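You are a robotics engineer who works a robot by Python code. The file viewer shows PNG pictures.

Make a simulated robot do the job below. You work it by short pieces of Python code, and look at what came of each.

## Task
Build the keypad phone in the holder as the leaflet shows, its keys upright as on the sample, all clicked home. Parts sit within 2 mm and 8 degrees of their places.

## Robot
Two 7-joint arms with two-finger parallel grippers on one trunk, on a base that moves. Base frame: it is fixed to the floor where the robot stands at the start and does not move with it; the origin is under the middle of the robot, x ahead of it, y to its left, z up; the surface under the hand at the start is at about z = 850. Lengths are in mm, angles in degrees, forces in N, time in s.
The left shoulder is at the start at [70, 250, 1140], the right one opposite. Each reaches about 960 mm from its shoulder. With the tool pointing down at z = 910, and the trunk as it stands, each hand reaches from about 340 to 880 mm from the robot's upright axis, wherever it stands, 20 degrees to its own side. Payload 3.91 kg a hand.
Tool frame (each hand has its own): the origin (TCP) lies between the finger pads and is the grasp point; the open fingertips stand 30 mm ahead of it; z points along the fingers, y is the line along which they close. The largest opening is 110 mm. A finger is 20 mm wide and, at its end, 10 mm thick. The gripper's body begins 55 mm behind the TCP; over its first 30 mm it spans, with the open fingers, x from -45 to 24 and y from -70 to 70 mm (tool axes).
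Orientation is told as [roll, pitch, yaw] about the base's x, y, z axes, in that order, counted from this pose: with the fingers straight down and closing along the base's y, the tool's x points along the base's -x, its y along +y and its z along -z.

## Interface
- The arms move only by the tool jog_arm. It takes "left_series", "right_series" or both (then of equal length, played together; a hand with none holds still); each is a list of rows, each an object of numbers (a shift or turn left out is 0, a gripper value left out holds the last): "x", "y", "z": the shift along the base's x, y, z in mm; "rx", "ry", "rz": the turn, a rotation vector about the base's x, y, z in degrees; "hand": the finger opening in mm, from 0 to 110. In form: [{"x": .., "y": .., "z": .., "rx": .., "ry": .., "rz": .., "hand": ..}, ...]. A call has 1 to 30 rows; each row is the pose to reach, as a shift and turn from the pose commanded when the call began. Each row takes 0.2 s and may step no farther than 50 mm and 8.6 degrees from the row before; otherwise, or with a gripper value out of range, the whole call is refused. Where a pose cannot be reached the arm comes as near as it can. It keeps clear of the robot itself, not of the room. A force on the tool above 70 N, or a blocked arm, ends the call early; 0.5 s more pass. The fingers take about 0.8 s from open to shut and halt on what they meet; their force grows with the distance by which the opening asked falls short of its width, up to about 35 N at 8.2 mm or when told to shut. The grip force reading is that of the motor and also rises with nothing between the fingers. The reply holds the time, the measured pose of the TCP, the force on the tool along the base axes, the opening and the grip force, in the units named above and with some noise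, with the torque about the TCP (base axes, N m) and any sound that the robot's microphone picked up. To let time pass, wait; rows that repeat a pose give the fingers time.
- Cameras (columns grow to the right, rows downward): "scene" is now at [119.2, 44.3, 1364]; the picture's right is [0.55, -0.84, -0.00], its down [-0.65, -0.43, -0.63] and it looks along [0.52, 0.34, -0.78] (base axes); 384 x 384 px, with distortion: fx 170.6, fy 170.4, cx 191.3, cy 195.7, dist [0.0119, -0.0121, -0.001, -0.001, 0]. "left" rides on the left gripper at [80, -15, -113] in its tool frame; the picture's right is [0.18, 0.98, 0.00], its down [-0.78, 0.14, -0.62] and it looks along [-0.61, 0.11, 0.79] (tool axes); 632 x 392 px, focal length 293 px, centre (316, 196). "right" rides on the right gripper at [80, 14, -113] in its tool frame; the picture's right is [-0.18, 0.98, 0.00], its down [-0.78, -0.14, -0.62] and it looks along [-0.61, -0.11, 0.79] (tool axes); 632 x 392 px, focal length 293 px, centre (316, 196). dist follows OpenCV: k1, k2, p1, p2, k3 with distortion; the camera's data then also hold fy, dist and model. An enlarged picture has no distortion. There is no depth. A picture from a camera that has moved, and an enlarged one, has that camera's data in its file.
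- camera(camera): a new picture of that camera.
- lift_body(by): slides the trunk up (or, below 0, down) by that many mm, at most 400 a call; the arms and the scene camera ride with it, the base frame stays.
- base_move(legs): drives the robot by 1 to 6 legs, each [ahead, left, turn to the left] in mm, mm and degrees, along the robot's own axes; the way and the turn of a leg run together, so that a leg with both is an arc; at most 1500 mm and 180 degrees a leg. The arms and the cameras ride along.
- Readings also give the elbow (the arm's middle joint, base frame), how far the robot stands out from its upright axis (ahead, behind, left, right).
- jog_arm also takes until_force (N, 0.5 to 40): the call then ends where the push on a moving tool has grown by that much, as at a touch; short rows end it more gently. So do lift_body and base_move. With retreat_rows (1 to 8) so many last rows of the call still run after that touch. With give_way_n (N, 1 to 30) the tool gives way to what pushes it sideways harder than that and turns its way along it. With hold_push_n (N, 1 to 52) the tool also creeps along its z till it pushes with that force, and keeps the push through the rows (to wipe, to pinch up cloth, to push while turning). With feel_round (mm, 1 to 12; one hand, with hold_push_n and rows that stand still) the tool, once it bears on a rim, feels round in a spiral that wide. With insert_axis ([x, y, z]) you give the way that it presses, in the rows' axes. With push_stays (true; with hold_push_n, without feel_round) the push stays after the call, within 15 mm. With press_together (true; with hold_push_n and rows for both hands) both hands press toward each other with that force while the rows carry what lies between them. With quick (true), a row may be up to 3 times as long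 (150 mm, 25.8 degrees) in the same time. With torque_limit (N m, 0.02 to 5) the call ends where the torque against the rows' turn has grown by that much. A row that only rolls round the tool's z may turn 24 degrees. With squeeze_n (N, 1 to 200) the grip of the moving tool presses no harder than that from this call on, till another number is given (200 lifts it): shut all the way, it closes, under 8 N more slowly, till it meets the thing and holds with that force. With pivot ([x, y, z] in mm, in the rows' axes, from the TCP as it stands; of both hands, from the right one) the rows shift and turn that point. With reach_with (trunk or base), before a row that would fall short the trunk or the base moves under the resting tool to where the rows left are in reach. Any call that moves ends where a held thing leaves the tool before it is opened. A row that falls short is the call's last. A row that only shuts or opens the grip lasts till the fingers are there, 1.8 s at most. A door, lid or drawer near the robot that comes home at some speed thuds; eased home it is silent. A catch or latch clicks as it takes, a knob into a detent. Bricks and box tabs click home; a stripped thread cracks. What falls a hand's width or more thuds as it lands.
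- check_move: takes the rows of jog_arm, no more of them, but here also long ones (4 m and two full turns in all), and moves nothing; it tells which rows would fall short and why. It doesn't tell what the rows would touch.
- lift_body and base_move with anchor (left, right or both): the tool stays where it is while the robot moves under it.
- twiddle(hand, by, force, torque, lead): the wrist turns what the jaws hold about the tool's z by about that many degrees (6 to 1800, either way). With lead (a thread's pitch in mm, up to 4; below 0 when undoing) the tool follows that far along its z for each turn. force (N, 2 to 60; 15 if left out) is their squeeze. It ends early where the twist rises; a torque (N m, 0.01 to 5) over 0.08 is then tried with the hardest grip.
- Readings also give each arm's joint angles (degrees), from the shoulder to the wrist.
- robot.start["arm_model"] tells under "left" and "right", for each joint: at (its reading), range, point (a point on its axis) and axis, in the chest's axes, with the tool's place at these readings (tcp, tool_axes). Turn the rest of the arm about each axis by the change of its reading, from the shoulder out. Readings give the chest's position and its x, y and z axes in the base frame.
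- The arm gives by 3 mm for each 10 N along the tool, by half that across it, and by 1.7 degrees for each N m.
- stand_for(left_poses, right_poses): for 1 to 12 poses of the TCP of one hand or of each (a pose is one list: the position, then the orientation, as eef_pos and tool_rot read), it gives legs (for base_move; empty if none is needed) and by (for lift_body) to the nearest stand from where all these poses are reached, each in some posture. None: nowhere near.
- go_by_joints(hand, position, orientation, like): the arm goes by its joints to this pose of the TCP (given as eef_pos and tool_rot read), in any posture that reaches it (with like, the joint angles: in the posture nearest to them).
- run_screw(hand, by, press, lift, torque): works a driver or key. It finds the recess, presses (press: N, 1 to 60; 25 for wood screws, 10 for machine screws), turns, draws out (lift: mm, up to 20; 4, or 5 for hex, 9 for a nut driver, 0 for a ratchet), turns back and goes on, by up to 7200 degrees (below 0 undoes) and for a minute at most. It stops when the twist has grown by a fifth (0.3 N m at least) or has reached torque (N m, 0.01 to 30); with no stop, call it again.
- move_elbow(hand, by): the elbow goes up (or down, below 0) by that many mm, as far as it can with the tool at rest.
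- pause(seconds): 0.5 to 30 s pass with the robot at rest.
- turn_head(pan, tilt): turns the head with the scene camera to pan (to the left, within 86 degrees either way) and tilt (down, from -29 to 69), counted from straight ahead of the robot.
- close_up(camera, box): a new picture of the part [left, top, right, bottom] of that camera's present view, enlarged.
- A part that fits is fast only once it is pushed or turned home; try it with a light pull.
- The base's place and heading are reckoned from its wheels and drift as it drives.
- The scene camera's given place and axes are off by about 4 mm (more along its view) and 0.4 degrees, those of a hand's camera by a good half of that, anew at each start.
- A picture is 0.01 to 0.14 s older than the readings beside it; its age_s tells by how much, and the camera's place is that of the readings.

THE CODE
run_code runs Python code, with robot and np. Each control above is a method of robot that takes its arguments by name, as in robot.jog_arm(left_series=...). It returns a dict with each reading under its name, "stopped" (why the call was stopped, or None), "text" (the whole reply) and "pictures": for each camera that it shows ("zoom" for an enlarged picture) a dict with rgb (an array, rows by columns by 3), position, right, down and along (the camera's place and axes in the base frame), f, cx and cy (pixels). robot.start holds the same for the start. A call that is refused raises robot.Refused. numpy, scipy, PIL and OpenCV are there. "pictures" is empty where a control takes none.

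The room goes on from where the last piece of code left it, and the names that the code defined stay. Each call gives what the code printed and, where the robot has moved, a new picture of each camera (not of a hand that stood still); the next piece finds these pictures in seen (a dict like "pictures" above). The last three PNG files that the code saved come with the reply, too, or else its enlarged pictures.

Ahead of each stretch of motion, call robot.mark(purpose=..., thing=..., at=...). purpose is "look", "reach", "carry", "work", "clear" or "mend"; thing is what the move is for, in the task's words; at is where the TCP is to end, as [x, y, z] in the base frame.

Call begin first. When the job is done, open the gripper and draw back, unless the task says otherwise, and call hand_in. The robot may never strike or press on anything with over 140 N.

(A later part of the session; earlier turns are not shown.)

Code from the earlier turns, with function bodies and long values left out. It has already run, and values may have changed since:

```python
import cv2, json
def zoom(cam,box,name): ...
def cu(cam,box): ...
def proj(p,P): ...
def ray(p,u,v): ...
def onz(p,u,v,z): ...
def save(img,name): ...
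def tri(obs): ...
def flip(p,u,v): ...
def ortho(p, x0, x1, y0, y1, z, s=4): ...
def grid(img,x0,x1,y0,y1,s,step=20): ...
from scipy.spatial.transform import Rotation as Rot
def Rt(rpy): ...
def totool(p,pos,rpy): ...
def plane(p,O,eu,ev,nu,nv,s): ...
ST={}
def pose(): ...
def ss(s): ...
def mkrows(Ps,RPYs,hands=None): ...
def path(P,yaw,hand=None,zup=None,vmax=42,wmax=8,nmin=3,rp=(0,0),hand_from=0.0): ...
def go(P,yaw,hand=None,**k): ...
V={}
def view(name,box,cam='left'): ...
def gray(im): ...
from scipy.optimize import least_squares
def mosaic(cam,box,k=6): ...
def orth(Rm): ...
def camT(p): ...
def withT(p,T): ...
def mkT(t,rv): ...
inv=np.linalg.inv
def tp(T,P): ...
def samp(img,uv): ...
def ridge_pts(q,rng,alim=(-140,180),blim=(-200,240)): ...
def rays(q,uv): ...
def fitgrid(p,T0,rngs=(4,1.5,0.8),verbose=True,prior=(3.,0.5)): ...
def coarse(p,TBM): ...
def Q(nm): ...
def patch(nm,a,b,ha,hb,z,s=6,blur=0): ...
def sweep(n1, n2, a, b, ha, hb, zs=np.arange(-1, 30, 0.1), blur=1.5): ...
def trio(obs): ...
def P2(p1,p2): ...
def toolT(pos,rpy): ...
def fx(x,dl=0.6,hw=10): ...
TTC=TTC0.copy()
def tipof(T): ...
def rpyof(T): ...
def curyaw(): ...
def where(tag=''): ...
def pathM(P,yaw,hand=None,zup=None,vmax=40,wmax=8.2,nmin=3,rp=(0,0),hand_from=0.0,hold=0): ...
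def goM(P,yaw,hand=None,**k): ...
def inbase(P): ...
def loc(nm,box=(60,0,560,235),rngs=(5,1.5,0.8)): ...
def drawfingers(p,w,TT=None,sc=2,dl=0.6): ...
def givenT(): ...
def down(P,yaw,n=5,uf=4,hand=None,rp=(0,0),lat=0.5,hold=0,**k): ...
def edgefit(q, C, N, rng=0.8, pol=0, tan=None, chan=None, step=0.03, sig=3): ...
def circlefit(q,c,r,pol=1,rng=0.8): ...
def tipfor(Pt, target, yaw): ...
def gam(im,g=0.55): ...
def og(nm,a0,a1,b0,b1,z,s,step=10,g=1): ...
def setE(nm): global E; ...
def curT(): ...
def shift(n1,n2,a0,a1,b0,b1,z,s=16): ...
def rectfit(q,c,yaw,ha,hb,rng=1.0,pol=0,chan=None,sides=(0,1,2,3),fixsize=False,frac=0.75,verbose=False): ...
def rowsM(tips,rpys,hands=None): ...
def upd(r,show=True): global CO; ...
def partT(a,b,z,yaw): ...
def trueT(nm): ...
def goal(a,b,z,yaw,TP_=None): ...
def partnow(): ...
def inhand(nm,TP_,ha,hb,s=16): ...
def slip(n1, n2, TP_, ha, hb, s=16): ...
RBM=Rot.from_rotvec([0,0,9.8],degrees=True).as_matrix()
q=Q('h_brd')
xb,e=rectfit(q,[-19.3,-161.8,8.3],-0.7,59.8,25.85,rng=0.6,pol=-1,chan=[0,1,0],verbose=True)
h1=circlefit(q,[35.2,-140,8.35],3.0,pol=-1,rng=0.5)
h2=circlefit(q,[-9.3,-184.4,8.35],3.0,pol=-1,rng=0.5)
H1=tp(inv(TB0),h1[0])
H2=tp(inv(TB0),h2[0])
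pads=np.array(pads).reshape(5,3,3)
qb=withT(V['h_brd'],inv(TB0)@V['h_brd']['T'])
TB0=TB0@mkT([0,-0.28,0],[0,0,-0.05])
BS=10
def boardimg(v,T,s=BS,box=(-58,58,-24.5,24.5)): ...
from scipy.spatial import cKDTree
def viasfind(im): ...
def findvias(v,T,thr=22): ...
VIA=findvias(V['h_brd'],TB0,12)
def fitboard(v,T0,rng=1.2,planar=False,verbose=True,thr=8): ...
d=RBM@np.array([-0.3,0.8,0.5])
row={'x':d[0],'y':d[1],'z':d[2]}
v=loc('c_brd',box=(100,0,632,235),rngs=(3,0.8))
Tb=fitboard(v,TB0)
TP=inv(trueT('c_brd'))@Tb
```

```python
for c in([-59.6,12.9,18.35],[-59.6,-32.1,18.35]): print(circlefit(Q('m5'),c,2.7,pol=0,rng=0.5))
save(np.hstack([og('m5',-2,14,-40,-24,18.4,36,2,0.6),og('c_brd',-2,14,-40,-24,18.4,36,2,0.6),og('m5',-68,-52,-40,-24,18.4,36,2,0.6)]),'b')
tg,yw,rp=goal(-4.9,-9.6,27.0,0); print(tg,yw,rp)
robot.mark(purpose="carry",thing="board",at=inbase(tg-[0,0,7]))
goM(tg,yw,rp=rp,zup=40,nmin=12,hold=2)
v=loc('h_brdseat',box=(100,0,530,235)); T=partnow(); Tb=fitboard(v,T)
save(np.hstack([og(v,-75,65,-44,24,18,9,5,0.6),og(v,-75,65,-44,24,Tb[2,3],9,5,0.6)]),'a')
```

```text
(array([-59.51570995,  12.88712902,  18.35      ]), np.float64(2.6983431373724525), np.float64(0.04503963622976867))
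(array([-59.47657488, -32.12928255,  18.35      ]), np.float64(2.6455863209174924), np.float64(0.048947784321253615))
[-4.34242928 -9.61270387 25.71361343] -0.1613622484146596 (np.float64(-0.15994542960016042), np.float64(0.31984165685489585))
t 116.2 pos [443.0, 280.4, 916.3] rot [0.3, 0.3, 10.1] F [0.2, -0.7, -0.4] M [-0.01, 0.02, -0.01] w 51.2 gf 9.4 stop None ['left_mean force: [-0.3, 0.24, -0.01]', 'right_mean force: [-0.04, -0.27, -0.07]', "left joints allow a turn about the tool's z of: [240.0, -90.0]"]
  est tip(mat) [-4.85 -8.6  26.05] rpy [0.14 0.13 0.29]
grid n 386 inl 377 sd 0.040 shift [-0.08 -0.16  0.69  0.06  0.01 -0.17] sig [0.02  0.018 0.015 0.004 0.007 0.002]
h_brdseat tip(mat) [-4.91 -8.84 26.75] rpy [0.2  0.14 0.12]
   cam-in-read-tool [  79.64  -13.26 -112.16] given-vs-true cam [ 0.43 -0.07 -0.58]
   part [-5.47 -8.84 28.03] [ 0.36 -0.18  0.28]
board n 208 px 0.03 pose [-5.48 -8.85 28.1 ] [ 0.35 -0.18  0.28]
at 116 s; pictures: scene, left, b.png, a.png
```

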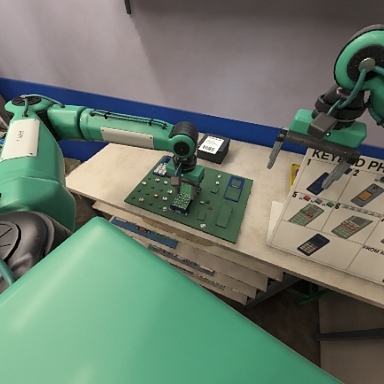

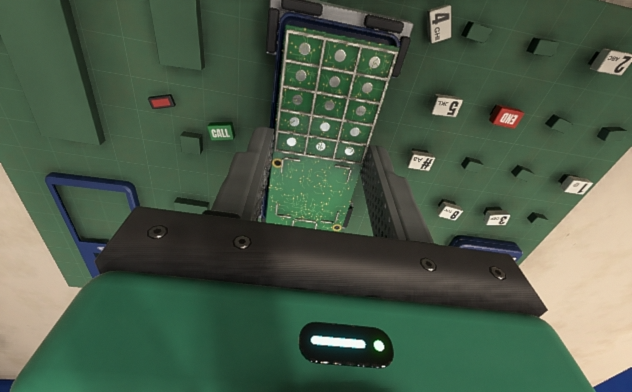

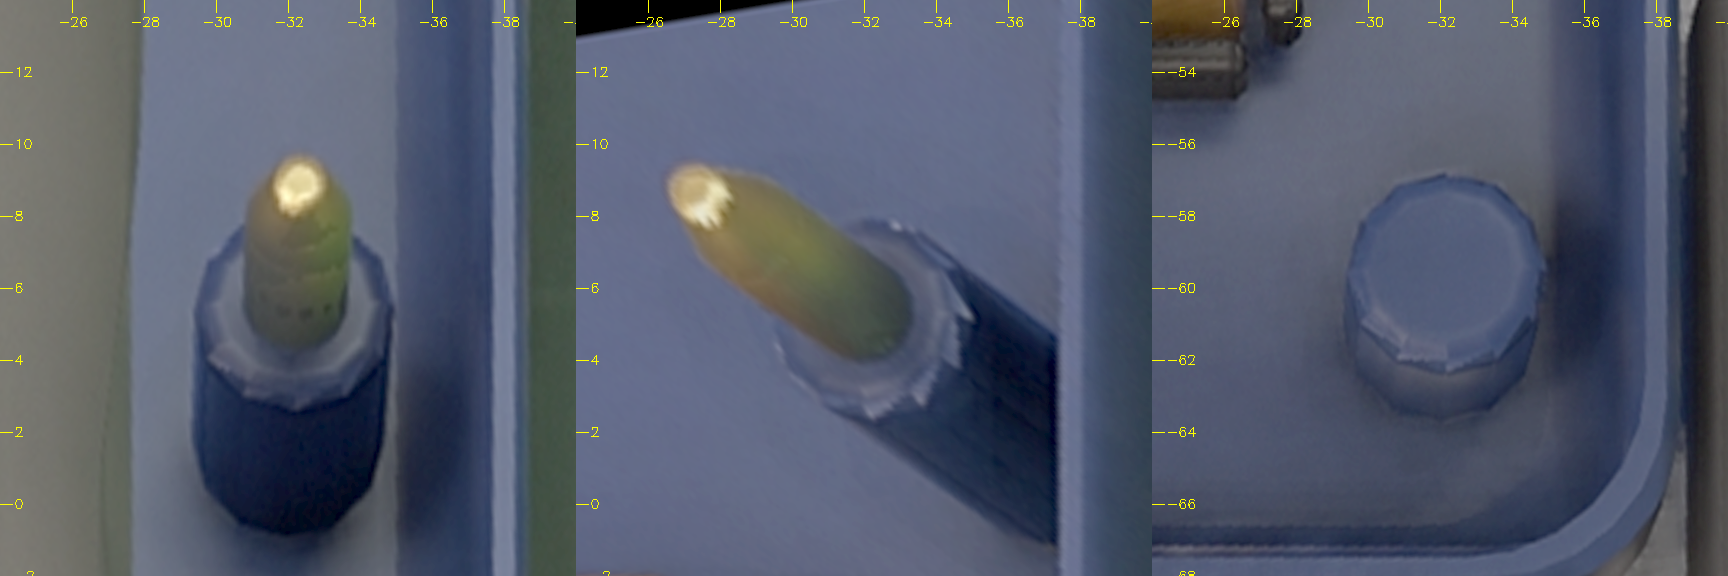

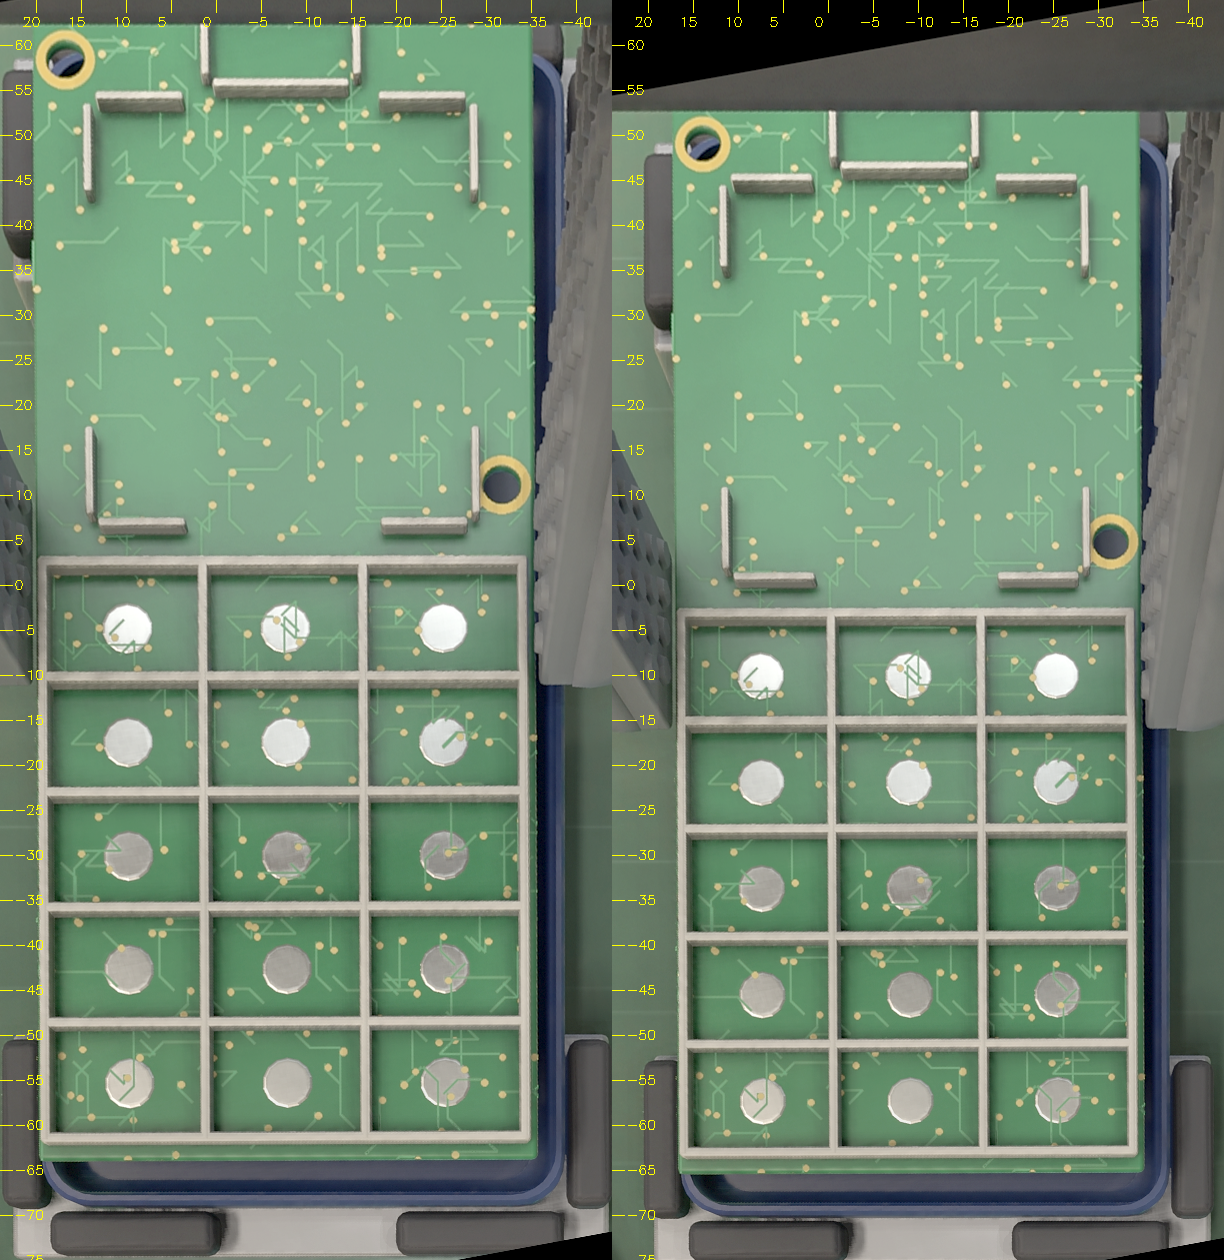

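```python
TP=inv(trueT('h_brdseat'))@Tb
tg,yw,rp=goal(-4.85,-9.45,18.8,0.03)
down(tg,yw,rp=rp,n=8,uf=4,lat=0.25)
v=loc('i_brd',box=(100,0,530,235),rngs=(3,0.8)); T=partnow(); Tb=fitboard(v,T)
save(og(v,-75,65,-44,24,Tb[2,3],9,5,0.6),'a')
```

```text
t 118.5 pos [445.4, 280.0, 908.5] rot [-0.2, 0.5, 9.5] F [-0.1, -0.3, 1.0] M [0.03, -0.03, 0.01] w 51.2 gf 9.7 stop stopped in row 8 (left hand): the force on the tool changed by as much as was asked; the commanded pose now lies on the row's line, as far along as the tool got ["left joints allow a turn about the tool's z of: [240.0, -100.0]", 'heard: snap', "stopped in row 8 (left hand): the force on the tool changed by as much as was asked; the commanded pose now lies on the row's line, as far along as the tool got"]
  est tip(mat) [-2.7  -9.93 18.95] rpy [-0.3   0.34 -0.48]
grid n 327 inl 326 sd 0.045 shift [-1.31  0.32 -0.37 -0.02 -0.04  0.1 ] sig [0.025 0.025 0.018 0.005 0.009 0.003]
i_brd tip(mat) [-3.92 -9.52 18.63] rpy [-0.32  0.3  -0.38]
   cam-in-read-tool [  80.65  -13.53 -112.75] given-vs-true cam [ 0.75 -0.67  0.36]
   part [-4.49 -9.51 19.99] [-0.17 -0.02 -0.22]
board n 210 px 0.04 pose [-4.72 -9.51 19.96] [-0.03  0.01 -0.18]
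at 119 s; pictures: scene, left, a.png
```

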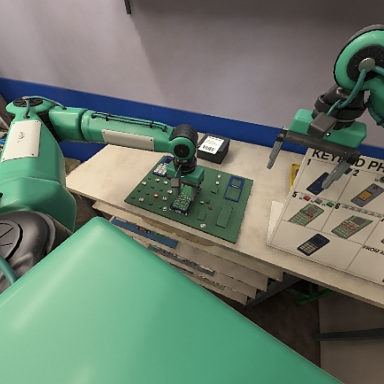

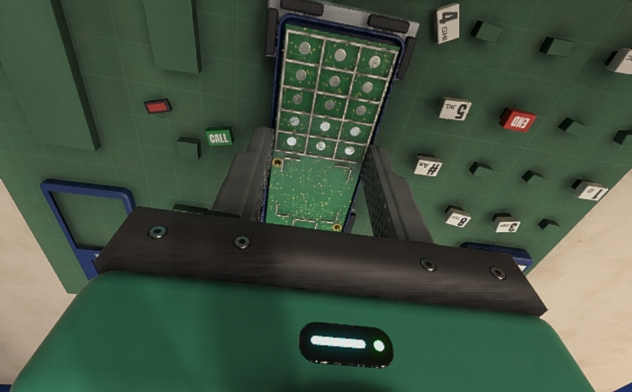

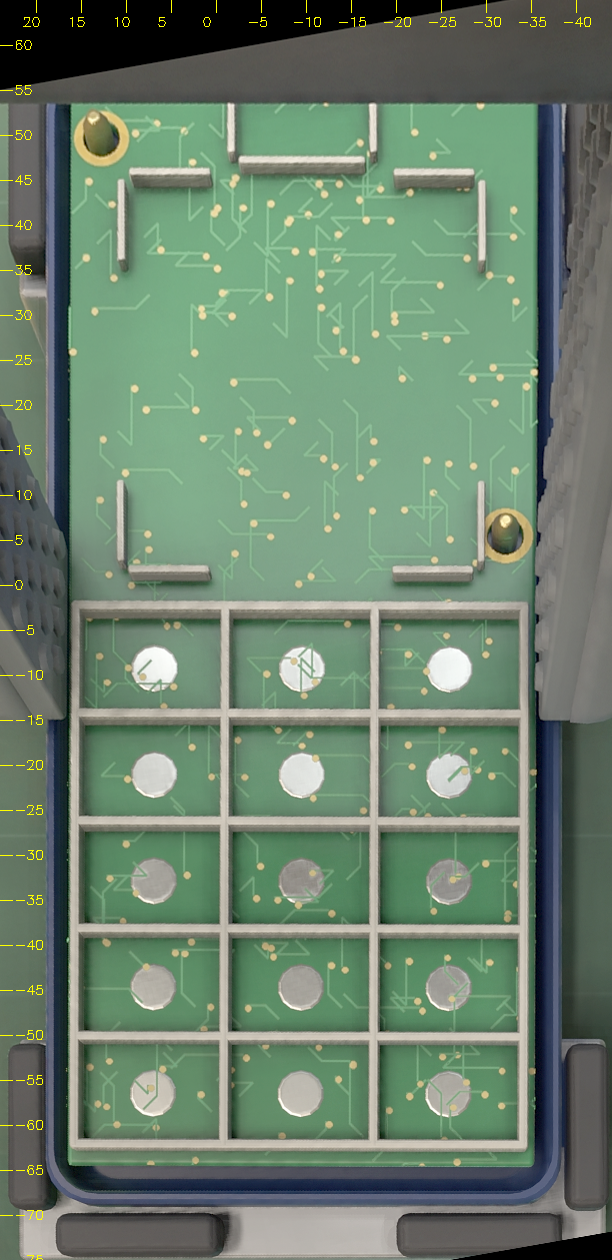

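```python
TBRD=Tb.copy()
robot.mark(purpose="clear",thing="board",at=inbase([-4,-9.5,35]))
r=upd(robot.jog_arm(left_series=[{'hand':60}]))
print(rectfit(Q('h_brdseat'),[-9.5,-104,3.1],15,3.5,7,rng=2.5,pol=0,verbose=True))
save(og('h_brdseat',-25,10,-125,-85,3.1,20,5,0.7),'b')
```

```text
t 119.1 pos [446.0, 280.6, 908.8] rot [-0.2, 0.6, 9.5] F [-1.0, -0.6, -0.8] M [0.01, 0.02, 0.03] w 60.4 gf 0.2 stop None ['left_mean force: [0.13, 0.09, 0.32]', 'right_mean force: [0.19, 0.1, -0.22]', "left joints allow a turn about the tool's z of: [240.0, -100.0]"]
[(0, np.float64(-0.01), np.float32(95.0)), (1, np.float64(-0.0), np.float32(157.0)), (2, np.float64(-0.0), np.float32(98.0)), (3, np.float64(-0.01), np.float32(144.0))]
(array([  -9.363, -105.075,   17.409,    3.111,    5.817]), 0.01)
at 119 s; pictures: scene, left, b.png
```

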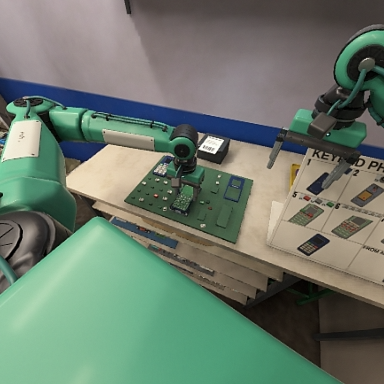

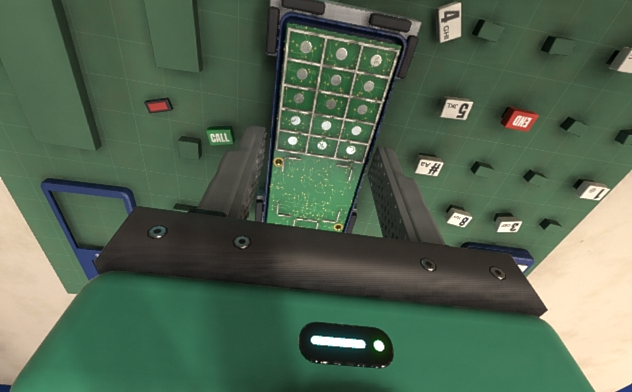

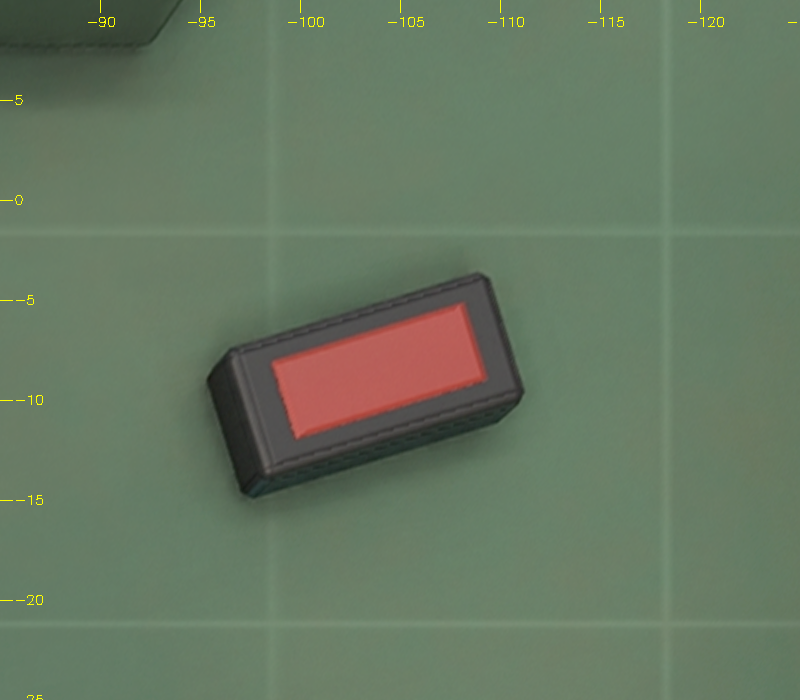

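```python
robot.mark(purpose="reach",thing="earpiece",at=inbase([-8.5,-104,1.7]))
goM([-8.5,-104,13],-72.6,hand=13,zup=36,nmin=10,hand_from=0.3,hold=1)
v=loc('h_ear',box=(60,0,580,235))
print(sweep('h_ear','h_brdseat',-8.5,-105.8,4,7,zs=np.arange(1,6,.1)))
xe,e=rectfit(Q(v),[-8.5,-104,3.1],17.4,2,5,rng=0.8,pol=-1,chan=[1,-1,0],verbose=True); print(xe,e)
print(rectfit(Q('h_brdseat'),[-8.5,-104,3.1],17.4,2,5,rng=0.8,pol=-1,chan=[1,-1,0]))
save(og(v,-35,25,-130,-75,3.1,16,5,0.7),'b')
```

```text
t 124.0 pos [455.8, 185.1, 900.8] rot [0.0, 0.2, -62.6] F [0.2, 0.3, 1.1] M [-0.02, -0.02, 0.03] w 14.5 gf 0.1 stop None ["left joints allow a turn about the tool's z of: [180.0, -160.0]"]
  est tip(mat) [  -9.7  -104.61   11.12] rpy [ 1.600e-01  2.000e-02 -7.248e+01]
grid n 379 inl 377 sd 0.040 shift [ 1.27 -0.87  0.79 -0.21  0.33  0.13] sig [0.013 0.023 0.016 0.007 0.004 0.003]
h_ear tip(mat) [  -9.12 -105.94   11.94] rpy [ -0.22  -0.08 -72.35]
   cam-in-read-tool [  81.56  -14.47 -114.02] given-vs-true cam [ 1.09 -2.26  0.77]
[-9.33, -104.33, 3.2, 0.88]
[(0, np.float64(0.0), np.float32(146.0)), (1, np.float64(0.01), np.float32(216.0)), (2, np.float64(0.01), np.float32(162.0)), (3, np.float64(0.01), np.float32(121.0))]
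[  -8.558 -103.921   17.103    2.018    5.031] 0.014
(array([  -8.519, -103.947,   17.08 ,    2.026,    5.033]), 0.013)
at 124 s; pictures: scene, left, b.png
```

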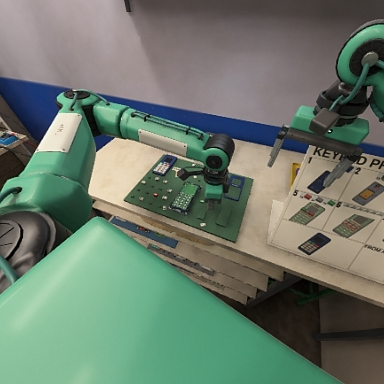

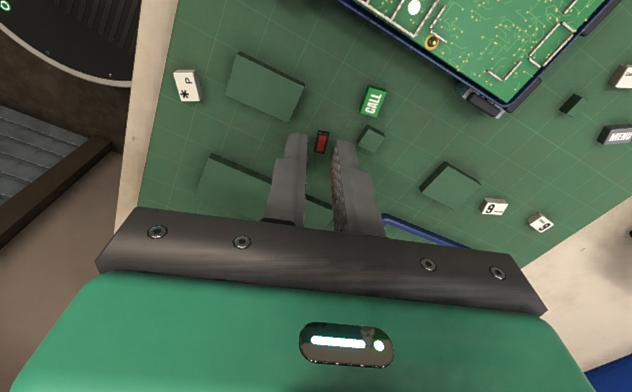

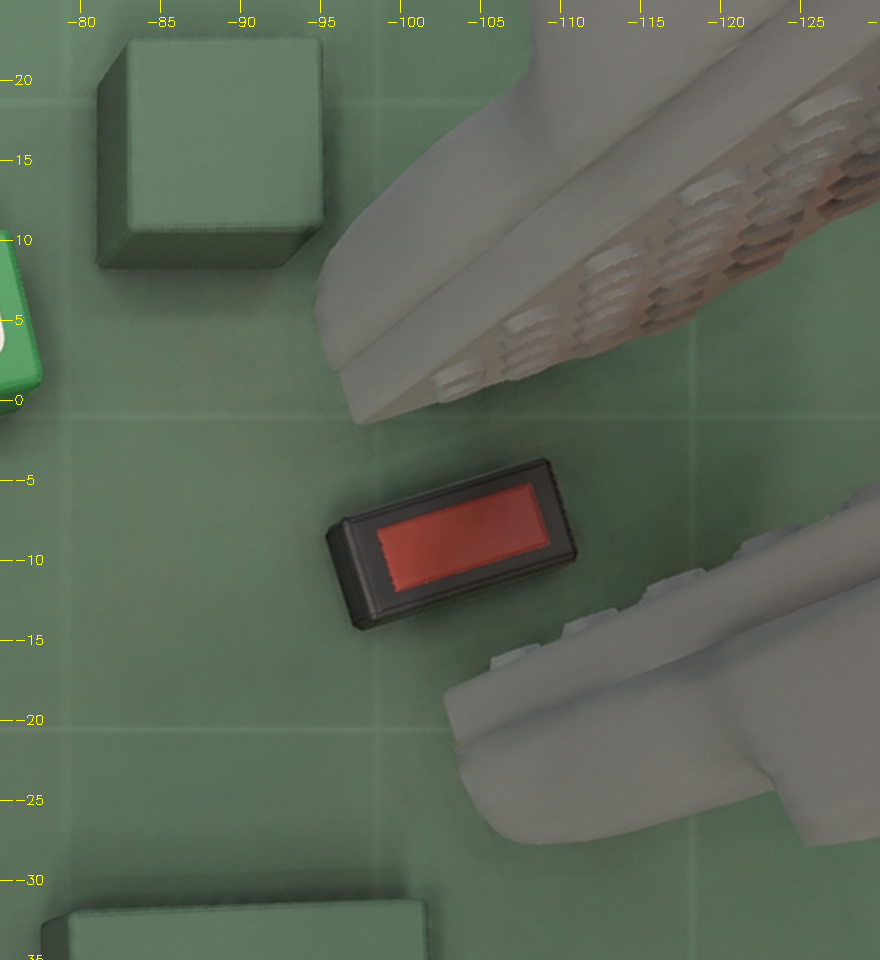

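```python
def u2(yaw): return np.array([np.cos(np.radians(yaw)),np.sin(np.radians(yaw)),0])
g=np.array([xe[0],xe[1],1.65])-0.5*u2(17.1)
down(g,-72.9,n=4,uf=3.5,lat=0.3,hold=1)
v=loc('g_ear',box=(100,0,530,235),rngs=(3,0.8))
print(rectfit(Q(v),[xe[0],xe[1],3.1],17.1,2,5,rng=0.8,pol=-1,chan=[1,-1,0]))
save(og(v,-35,25,-130,-75,3.1,12,5,0.7),'b')
```

```text
t 125.2 pos [454.5, 187.0, 892.0] rot [-0.1, 0.1, -63.2] F [-0.5, -0.6, -0.2] M [-0.01, 0.01, -0.01] w 13.2 gf 0.0 stop None ["left joints allow a turn about the tool's z of: [180.0, -160.0]"]
  est tip(mat) [ -10.13 -103.96    3.13] rpy [ -0.32  -0.18 -72.95]
grid n 278 inl 276 sd 0.042 shift [-0.19  0.04 -1.15  0.13 -0.16 -0.08] sig [0.019 0.03  0.023 0.011 0.006 0.004]
g_ear tip(mat) [ -10.01 -103.63    1.92] rpy [ -0.13  -0.1  -73.03]
   cam-in-read-tool [  81.07  -13.69 -113.43] given-vs-true cam [ 2.22 -2.52  1.35]
(array([  -8.553, -103.925,   17.173,    2.021,    5.036]), 0.012)
at 125 s; pictures: scene, left, b.png
```

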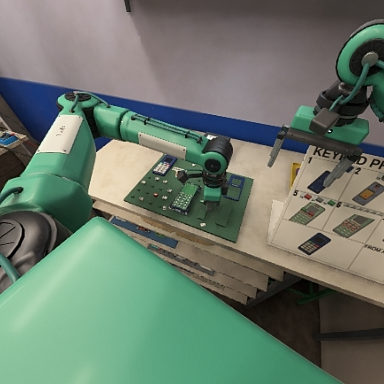

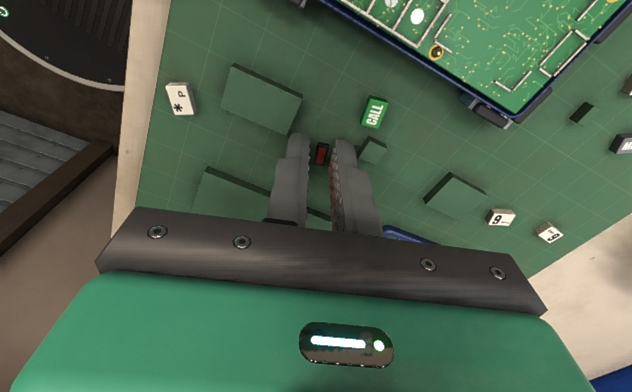

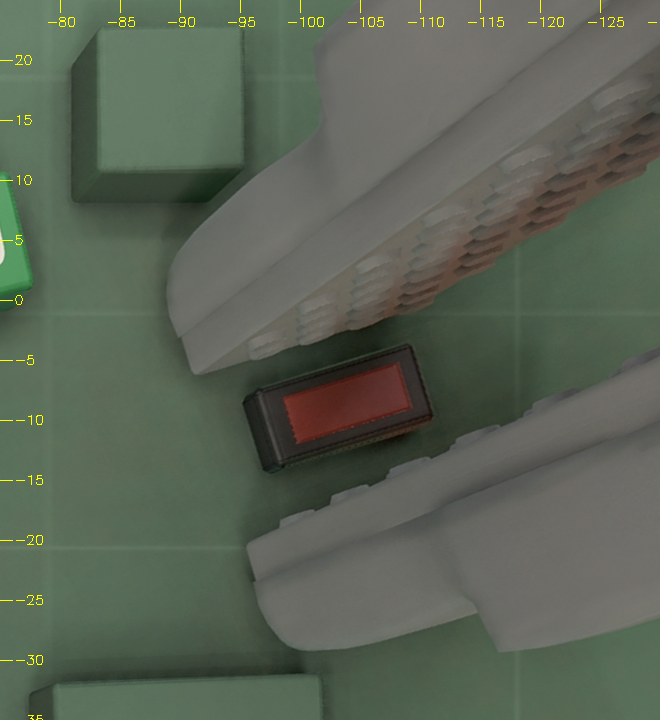

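```python
def grip(d,sq=8):
    d=RBM@np.array(d,float); row={'x':float(d[0]),'y':float(d[1]),'z':float(d[2])}
    rows=[row,dict(row,hand=0)] if np.linalg.norm(d)>0.05 else [{'hand':0}]
    return upd(robot.jog_arm(left_series=rows,squeeze_n=sq))
grip(0.9*u2(17.1)+[0,0,-0.35],7)
v=loc('c_ear',box=(100,0,530,235),rngs=(3,0.8))
xe,e=rectfit(Q(v),[xe[0],xe[1],3.1],17.1,2,5,rng=0.9,pol=-1,chan=[1,-1,0],verbose=True); print(xe,e)
TP=inv(trueT('c_ear'))@partT(xe[0],xe[1],3.1,xe[2]); print(TP.round(2))
F=mosaic('left',[265,115,375,215]); save(gam(cv2.resize(F['rgb'],None,fx=2,fy=2,interpolation=cv2.INTER_CUBIC)),'a')
```

```text
t 126.1 pos [455.0, 188.6, 892.8] rot [-0.2, 0.1, -63.2] F [0.7, -0.1, 0.0] M [0.03, -0.04, 0.01] w 6.3 gf 4.7 stop None ["left joints allow a turn about the tool's z of: [180.0, -160.0]"]
grid n 274 inl 272 sd 0.041 shift [-0.12 -0.9  -0.79 -0.02 -0.01 -0.  ] sig [0.019 0.03  0.023 0.011 0.006 0.004]
c_ear tip(mat) [  -9.4  -103.11    1.96] rpy [ -0.23  -0.13 -73.03]
   cam-in-read-tool [  79.9   -13.12 -111.32] given-vs-true cam [ 3.22 -2.58  0.02]
[(0, np.float64(-0.01), np.float32(79.0)), (1, np.float64(-0.0), np.float32(96.0)), (2, np.float64(-0.01), np.float32(56.0)), (3, np.float64(-0.01), np.float32(65.0))]
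[  -9.035 -104.151   17.47     1.975    5.051] 0.01
[[ 1.000e-02  1.000e+00 -0.000e+00 -1.110e+00]
 [ 1.000e+00 -1.000e-02 -0.000e+00  4.000e-02]
 [-0.000e+00 -0.000e+00 -1.000e+00  2.886e+01]
 [ 0.000e+00  0.000e+00  0.000e+00  1.000e+00]]
at 126 s; pictures: scene, left, a.png
```

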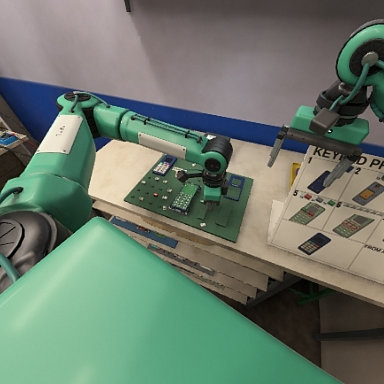

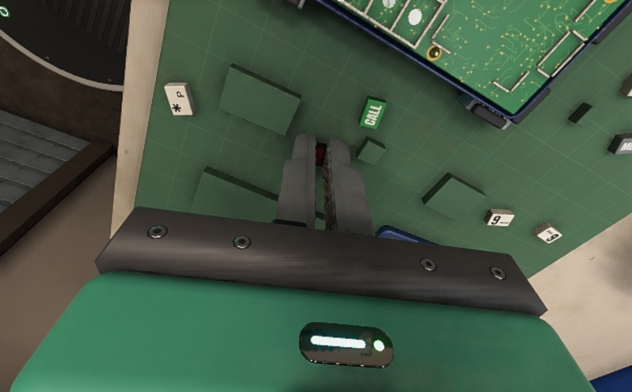

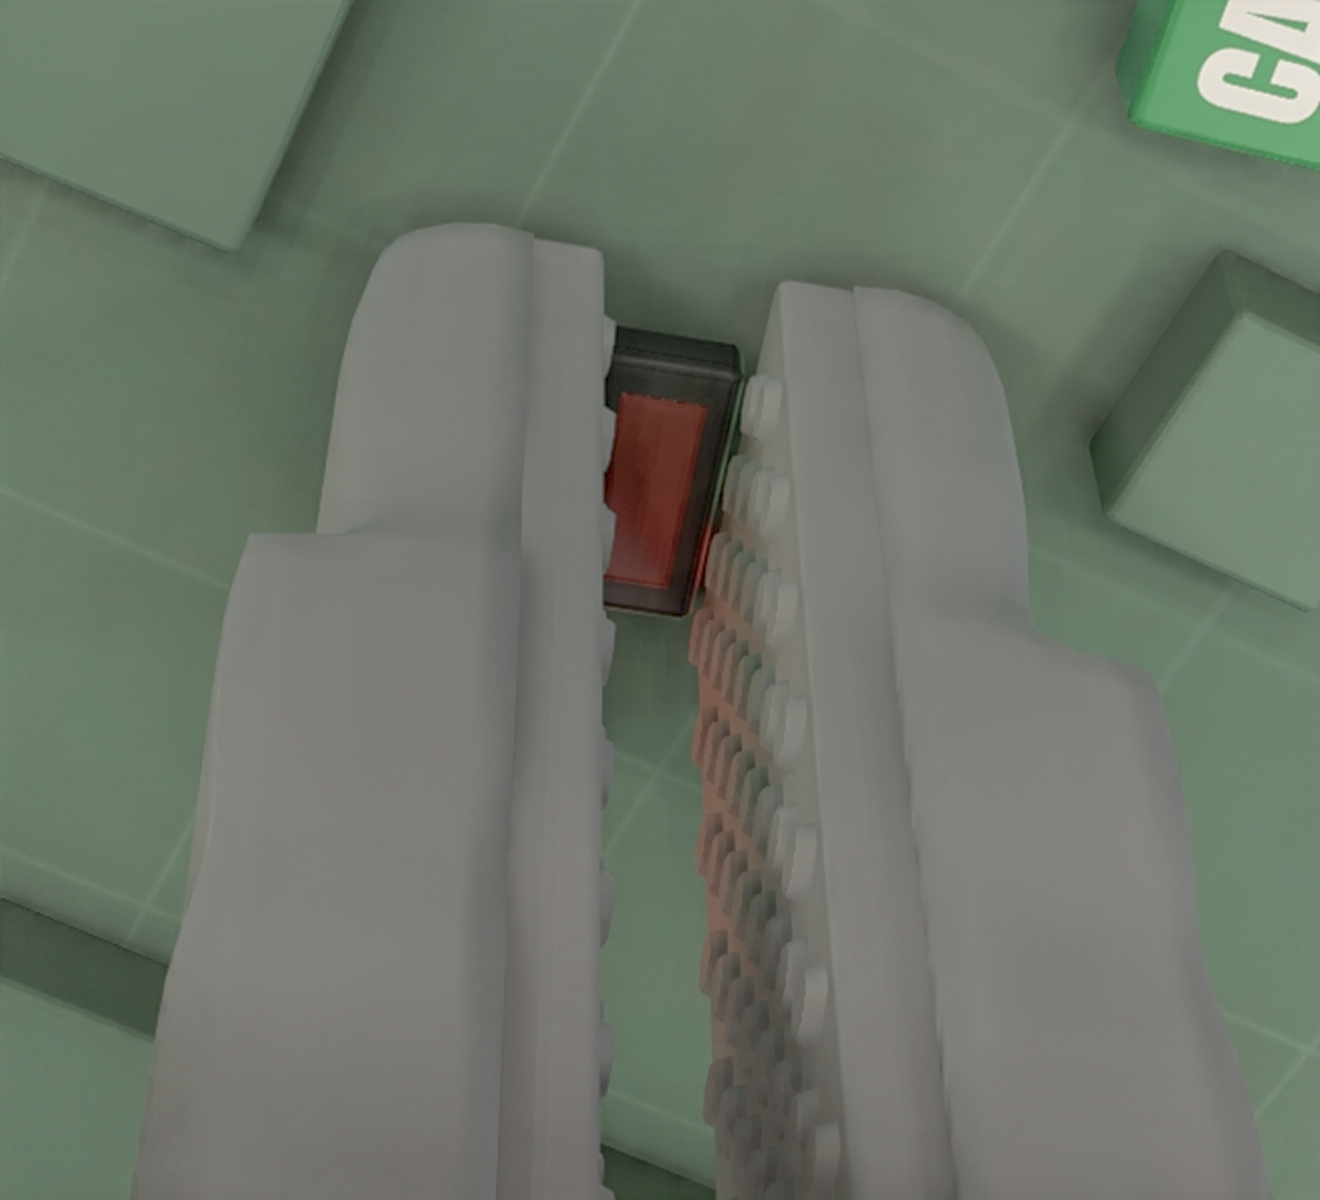

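```python
def seat(a,b,dz):
    P=tp(TBRD,[a,b,dz]); return P[0],P[1],P[2],Rot.from_matrix(TBRD[:3,:3]).as_euler('xyz',degrees=True)[2]
tg,yw,rp=goal(*seat(54.8,-0.05,3.1+4.5)); print(tg,yw,rp)
robot.mark(purpose="carry",thing="earpiece",at=inbase(tg-[0,0,4.5]))
goM(tg,yw,rp=rp,zup=38,nmin=10,hold=2)
v=loc('h_earseat',box=(60,0,580,235)); T=partnow(); TBRD=fitboard(v,TBRD,planar=True)
print(slip('c_ear','h_earseat',TP,1.8,5.5,24))
def ob(v,box,z,s,g=0.7,TB=None):
    v=V[v] if isinstance(v,str) else v
    return grid(gam(ortho(withT(v,inv(TBRD if TB is None else TB)@v['T']),*box,z,s),g),*box,s,5)
save(np.hstack([ob(v,(-14,64,-28,28),1.5,14),ob('h_brd',(-14,64,-28,28),1.5,14,TB=TB0)]),'a')
```

```text
[50.05087054 -8.62491949 26.41419493] -90.67925336725578 (np.float64(-0.2269493580340054), np.float64(-0.12643291513160246))
t 128.6 pos [498.7, 290.9, 915.4] rot [0.3, 0.3, -80.9] F [-1.1, -0.4, 0.2] M [-0.01, 0.04, 0.0] w 6.3 gf 5.7 stop None ['left_mean force: [0.23, 0.37, 0.05]', 'right_mean force: [-0.07, 0.68, 0.34]', "left joints allow a turn about the tool's z of: [140.0, -190.0]"]
  est tip(mat) [51.38 -9.55 24.24] rpy [ 3.400e-01  8.000e-02 -9.073e+01]
grid n 427 inl 427 sd 0.042 shift [-0.31  0.72  0.85 -0.11  0.18  0.11] sig [0.016 0.019 0.013 0.006 0.004 0.002]
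h_earseat tip(mat) [50.78 -9.07 25.19] rpy [ 1.700e-01 -3.000e-02 -9.062e+01]
   cam-in-read-tool [  82.62  -13.92 -112.44] given-vs-true cam [ 2.47 -1.9   0.96]
   part [ 50.8  -10.18  26.33] [ 0.09 -0.4  -0.12]
board n 170 px 0.13 pose [-4.8  -9.53 19.96] [-0.03  0.01 -0.08]
[-0.011  0.003 -0.02   0.997  1.     0.966]
at 129 s; pictures: scene, left, a.png
```

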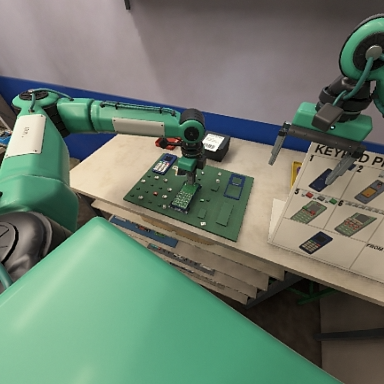

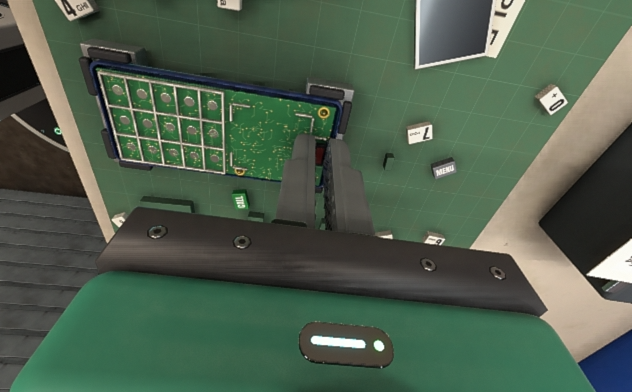

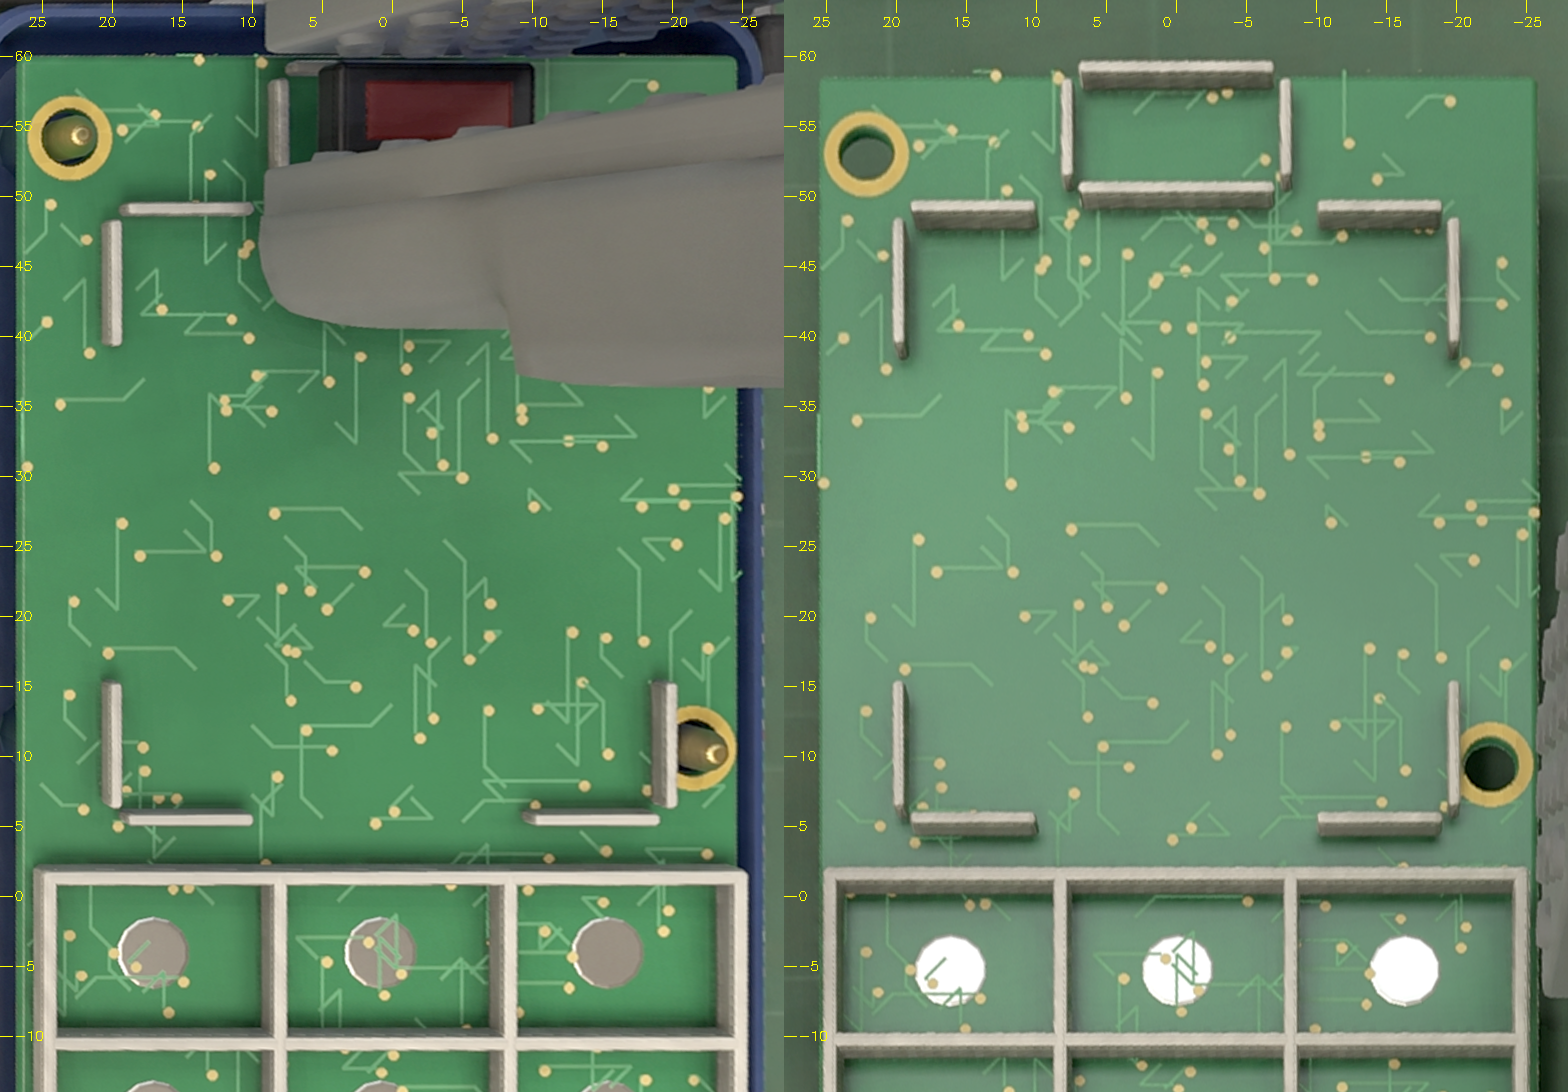

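```python
def relseat(T,a,b):
    X=inv(TBRD)@T; e=Rot.from_matrix(X[:3,:3]).as_euler('xyz',degrees=True); print('   part vs seat: d',(X[:3,3]-[a,b,0]).round(2),'rot',e.round(2)); return X[:3,3]-[a,b,0],e
tg,yw,rp=goal(*seat(54.85+0.15,-0.1,3.1+1.9))
goM(tg,yw,rp=rp,nmin=2,hold=1)
v=loc('p_ear',box=(100,0,530,235),rngs=(3,0.8)); TBRD=fitboard(v,TBRD,planar=True); T=partnow(); relseat(T,54.85,0)
```

```text
t 129.7 pos [496.3, 290.6, 915.0] rot [-0.3, -0.1, -80.8] F [-0.1, -0.5, 0.9] M [0.0, -0.04, 0.01] w 6.3 gf 5.3 stop None ["left joints allow a turn about the tool's z of: [140.0, -190.0]"]
  est tip(mat) [48.04 -9.17 24.8 ] rpy [ -0.43  -0.43 -90.52]
grid n 392 inl 392 sd 0.037 shift [ 1.06  0.38  0.32  0.13 -0.09 -0.08] sig [0.015 0.019 0.014 0.006 0.003 0.002]
p_ear tip(mat) [49.22 -8.49 24.95] rpy [ -0.34  -0.3  -90.6 ]
   cam-in-read-tool [  81.98  -12.61 -112.88] given-vs-true cam [ 2.68 -2.94  1.03]
board n 169 px 0.15 pose [-4.82 -9.52 19.96] [-0.03  0.01 -0.09]
   part [49.26 -9.59 26.1 ] [-0.18  0.11 -0.1 ]
   part vs seat: d [-0.78  0.01  6.14] rot [-0.14  0.11 -0.02]
at 130 s; pictures: scene, 1294_zoom.png, 1295_zoom.png, 1296_zoom.png
```

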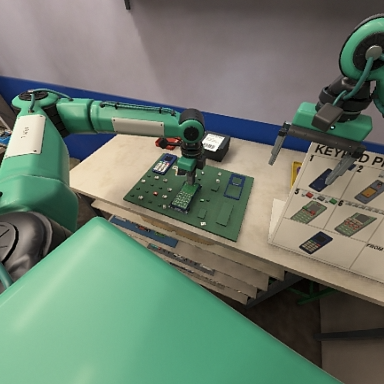

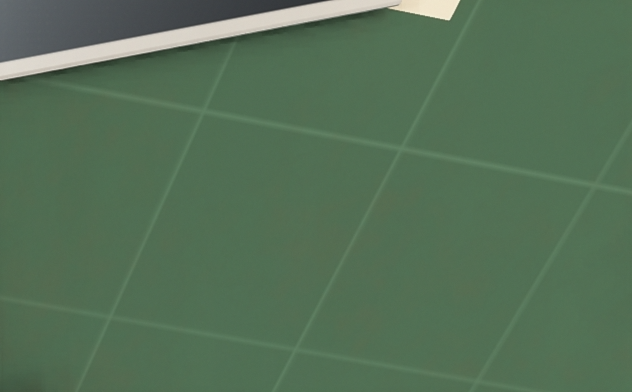

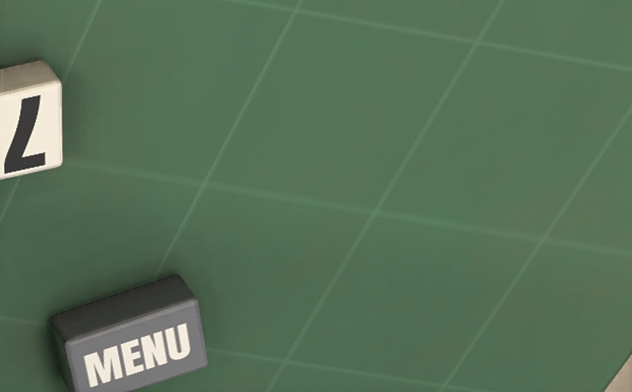

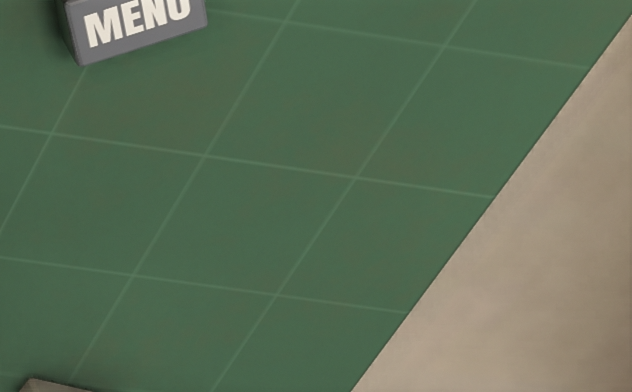

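```python
JOG=[]
_jog=robot.jog_arm
def jog(rows,**k):
    r=_jog(left_series=rows,**k); JOG.append(dict(last=rows[-1],n=len(rows),k=k,stopped=r['stopped'],t=r['t'],read=(r['left_eef_pos'],r['left_tool_rot']),j=r['left_joint angles'])); return r
class RB:
    def __getattr__(s,n): return getattr(_robot,n)
    def jog_arm(s,left_series=None,**k): return jog(left_series,**k)
_robot=robot; robot=RB()
_loc=loc
def loc(nm,**k):
    v=_loc(nm,**k); v['t']=ST['t']; v['njog']=len(JOG); return v
V['p_ear']['njog']=0
tg,yw,rp=goal(*seat(54.85-0.2,0,3.1-1.0))
down(tg,yw,rp=rp,n=6,uf=3.5,lat=0.2)
v=loc('i_ear',box=(100,0,530,235),rngs=(3,0.8)); TBRD=fitboard(v,TBRD,planar=True); T=partnow(); relseat(T,54.85,0)
print(slip('c_ear','i_ear',TP,1.8,5.5,24))
save(ob(v,(40,68,-20,20),1.5,24),'a')
```

```text
t 131.0 pos [496.5, 291.8, 911.6] rot [-0.3, -0.1, -80.8] F [0.2, -0.7, 0.7] M [-0.04, 0.03, -0.02] w 6.3 gf 5.0 stop None ["left joints allow a turn about the tool's z of: [140.0, -190.0]"]
  est tip(mat) [49.62 -7.35 21.55] rpy [ -0.34  -0.3  -90.6 ]
grid n 386 inl 386 sd 0.039 shift [ 0.25 -0.75  0.2  -0.02 -0.01 -0.03] sig [0.015 0.02  0.015 0.007 0.004 0.002]
i_ear tip(mat) [49.85 -8.15 21.78] rpy [ -0.33  -0.32 -90.63]
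   cam-in-read-tool [  81.19  -13.95 -111.87] given-vs-true cam [ 1.09 -2.95 -0.17]
board n 170 px 0.12 pose [-4.9  -9.48 19.96] [-0.03  0.01 -0.04]
   part [49.89 -9.25 22.92] [-0.19  0.1  -0.13]
   part vs seat: d [-0.06  0.26  2.97] rot [-0.16  0.1  -0.1 ]
[-0.007 -0.106 -1.384  0.988  0.995  0.945]
at 131 s; pictures: scene, left, a.png
```

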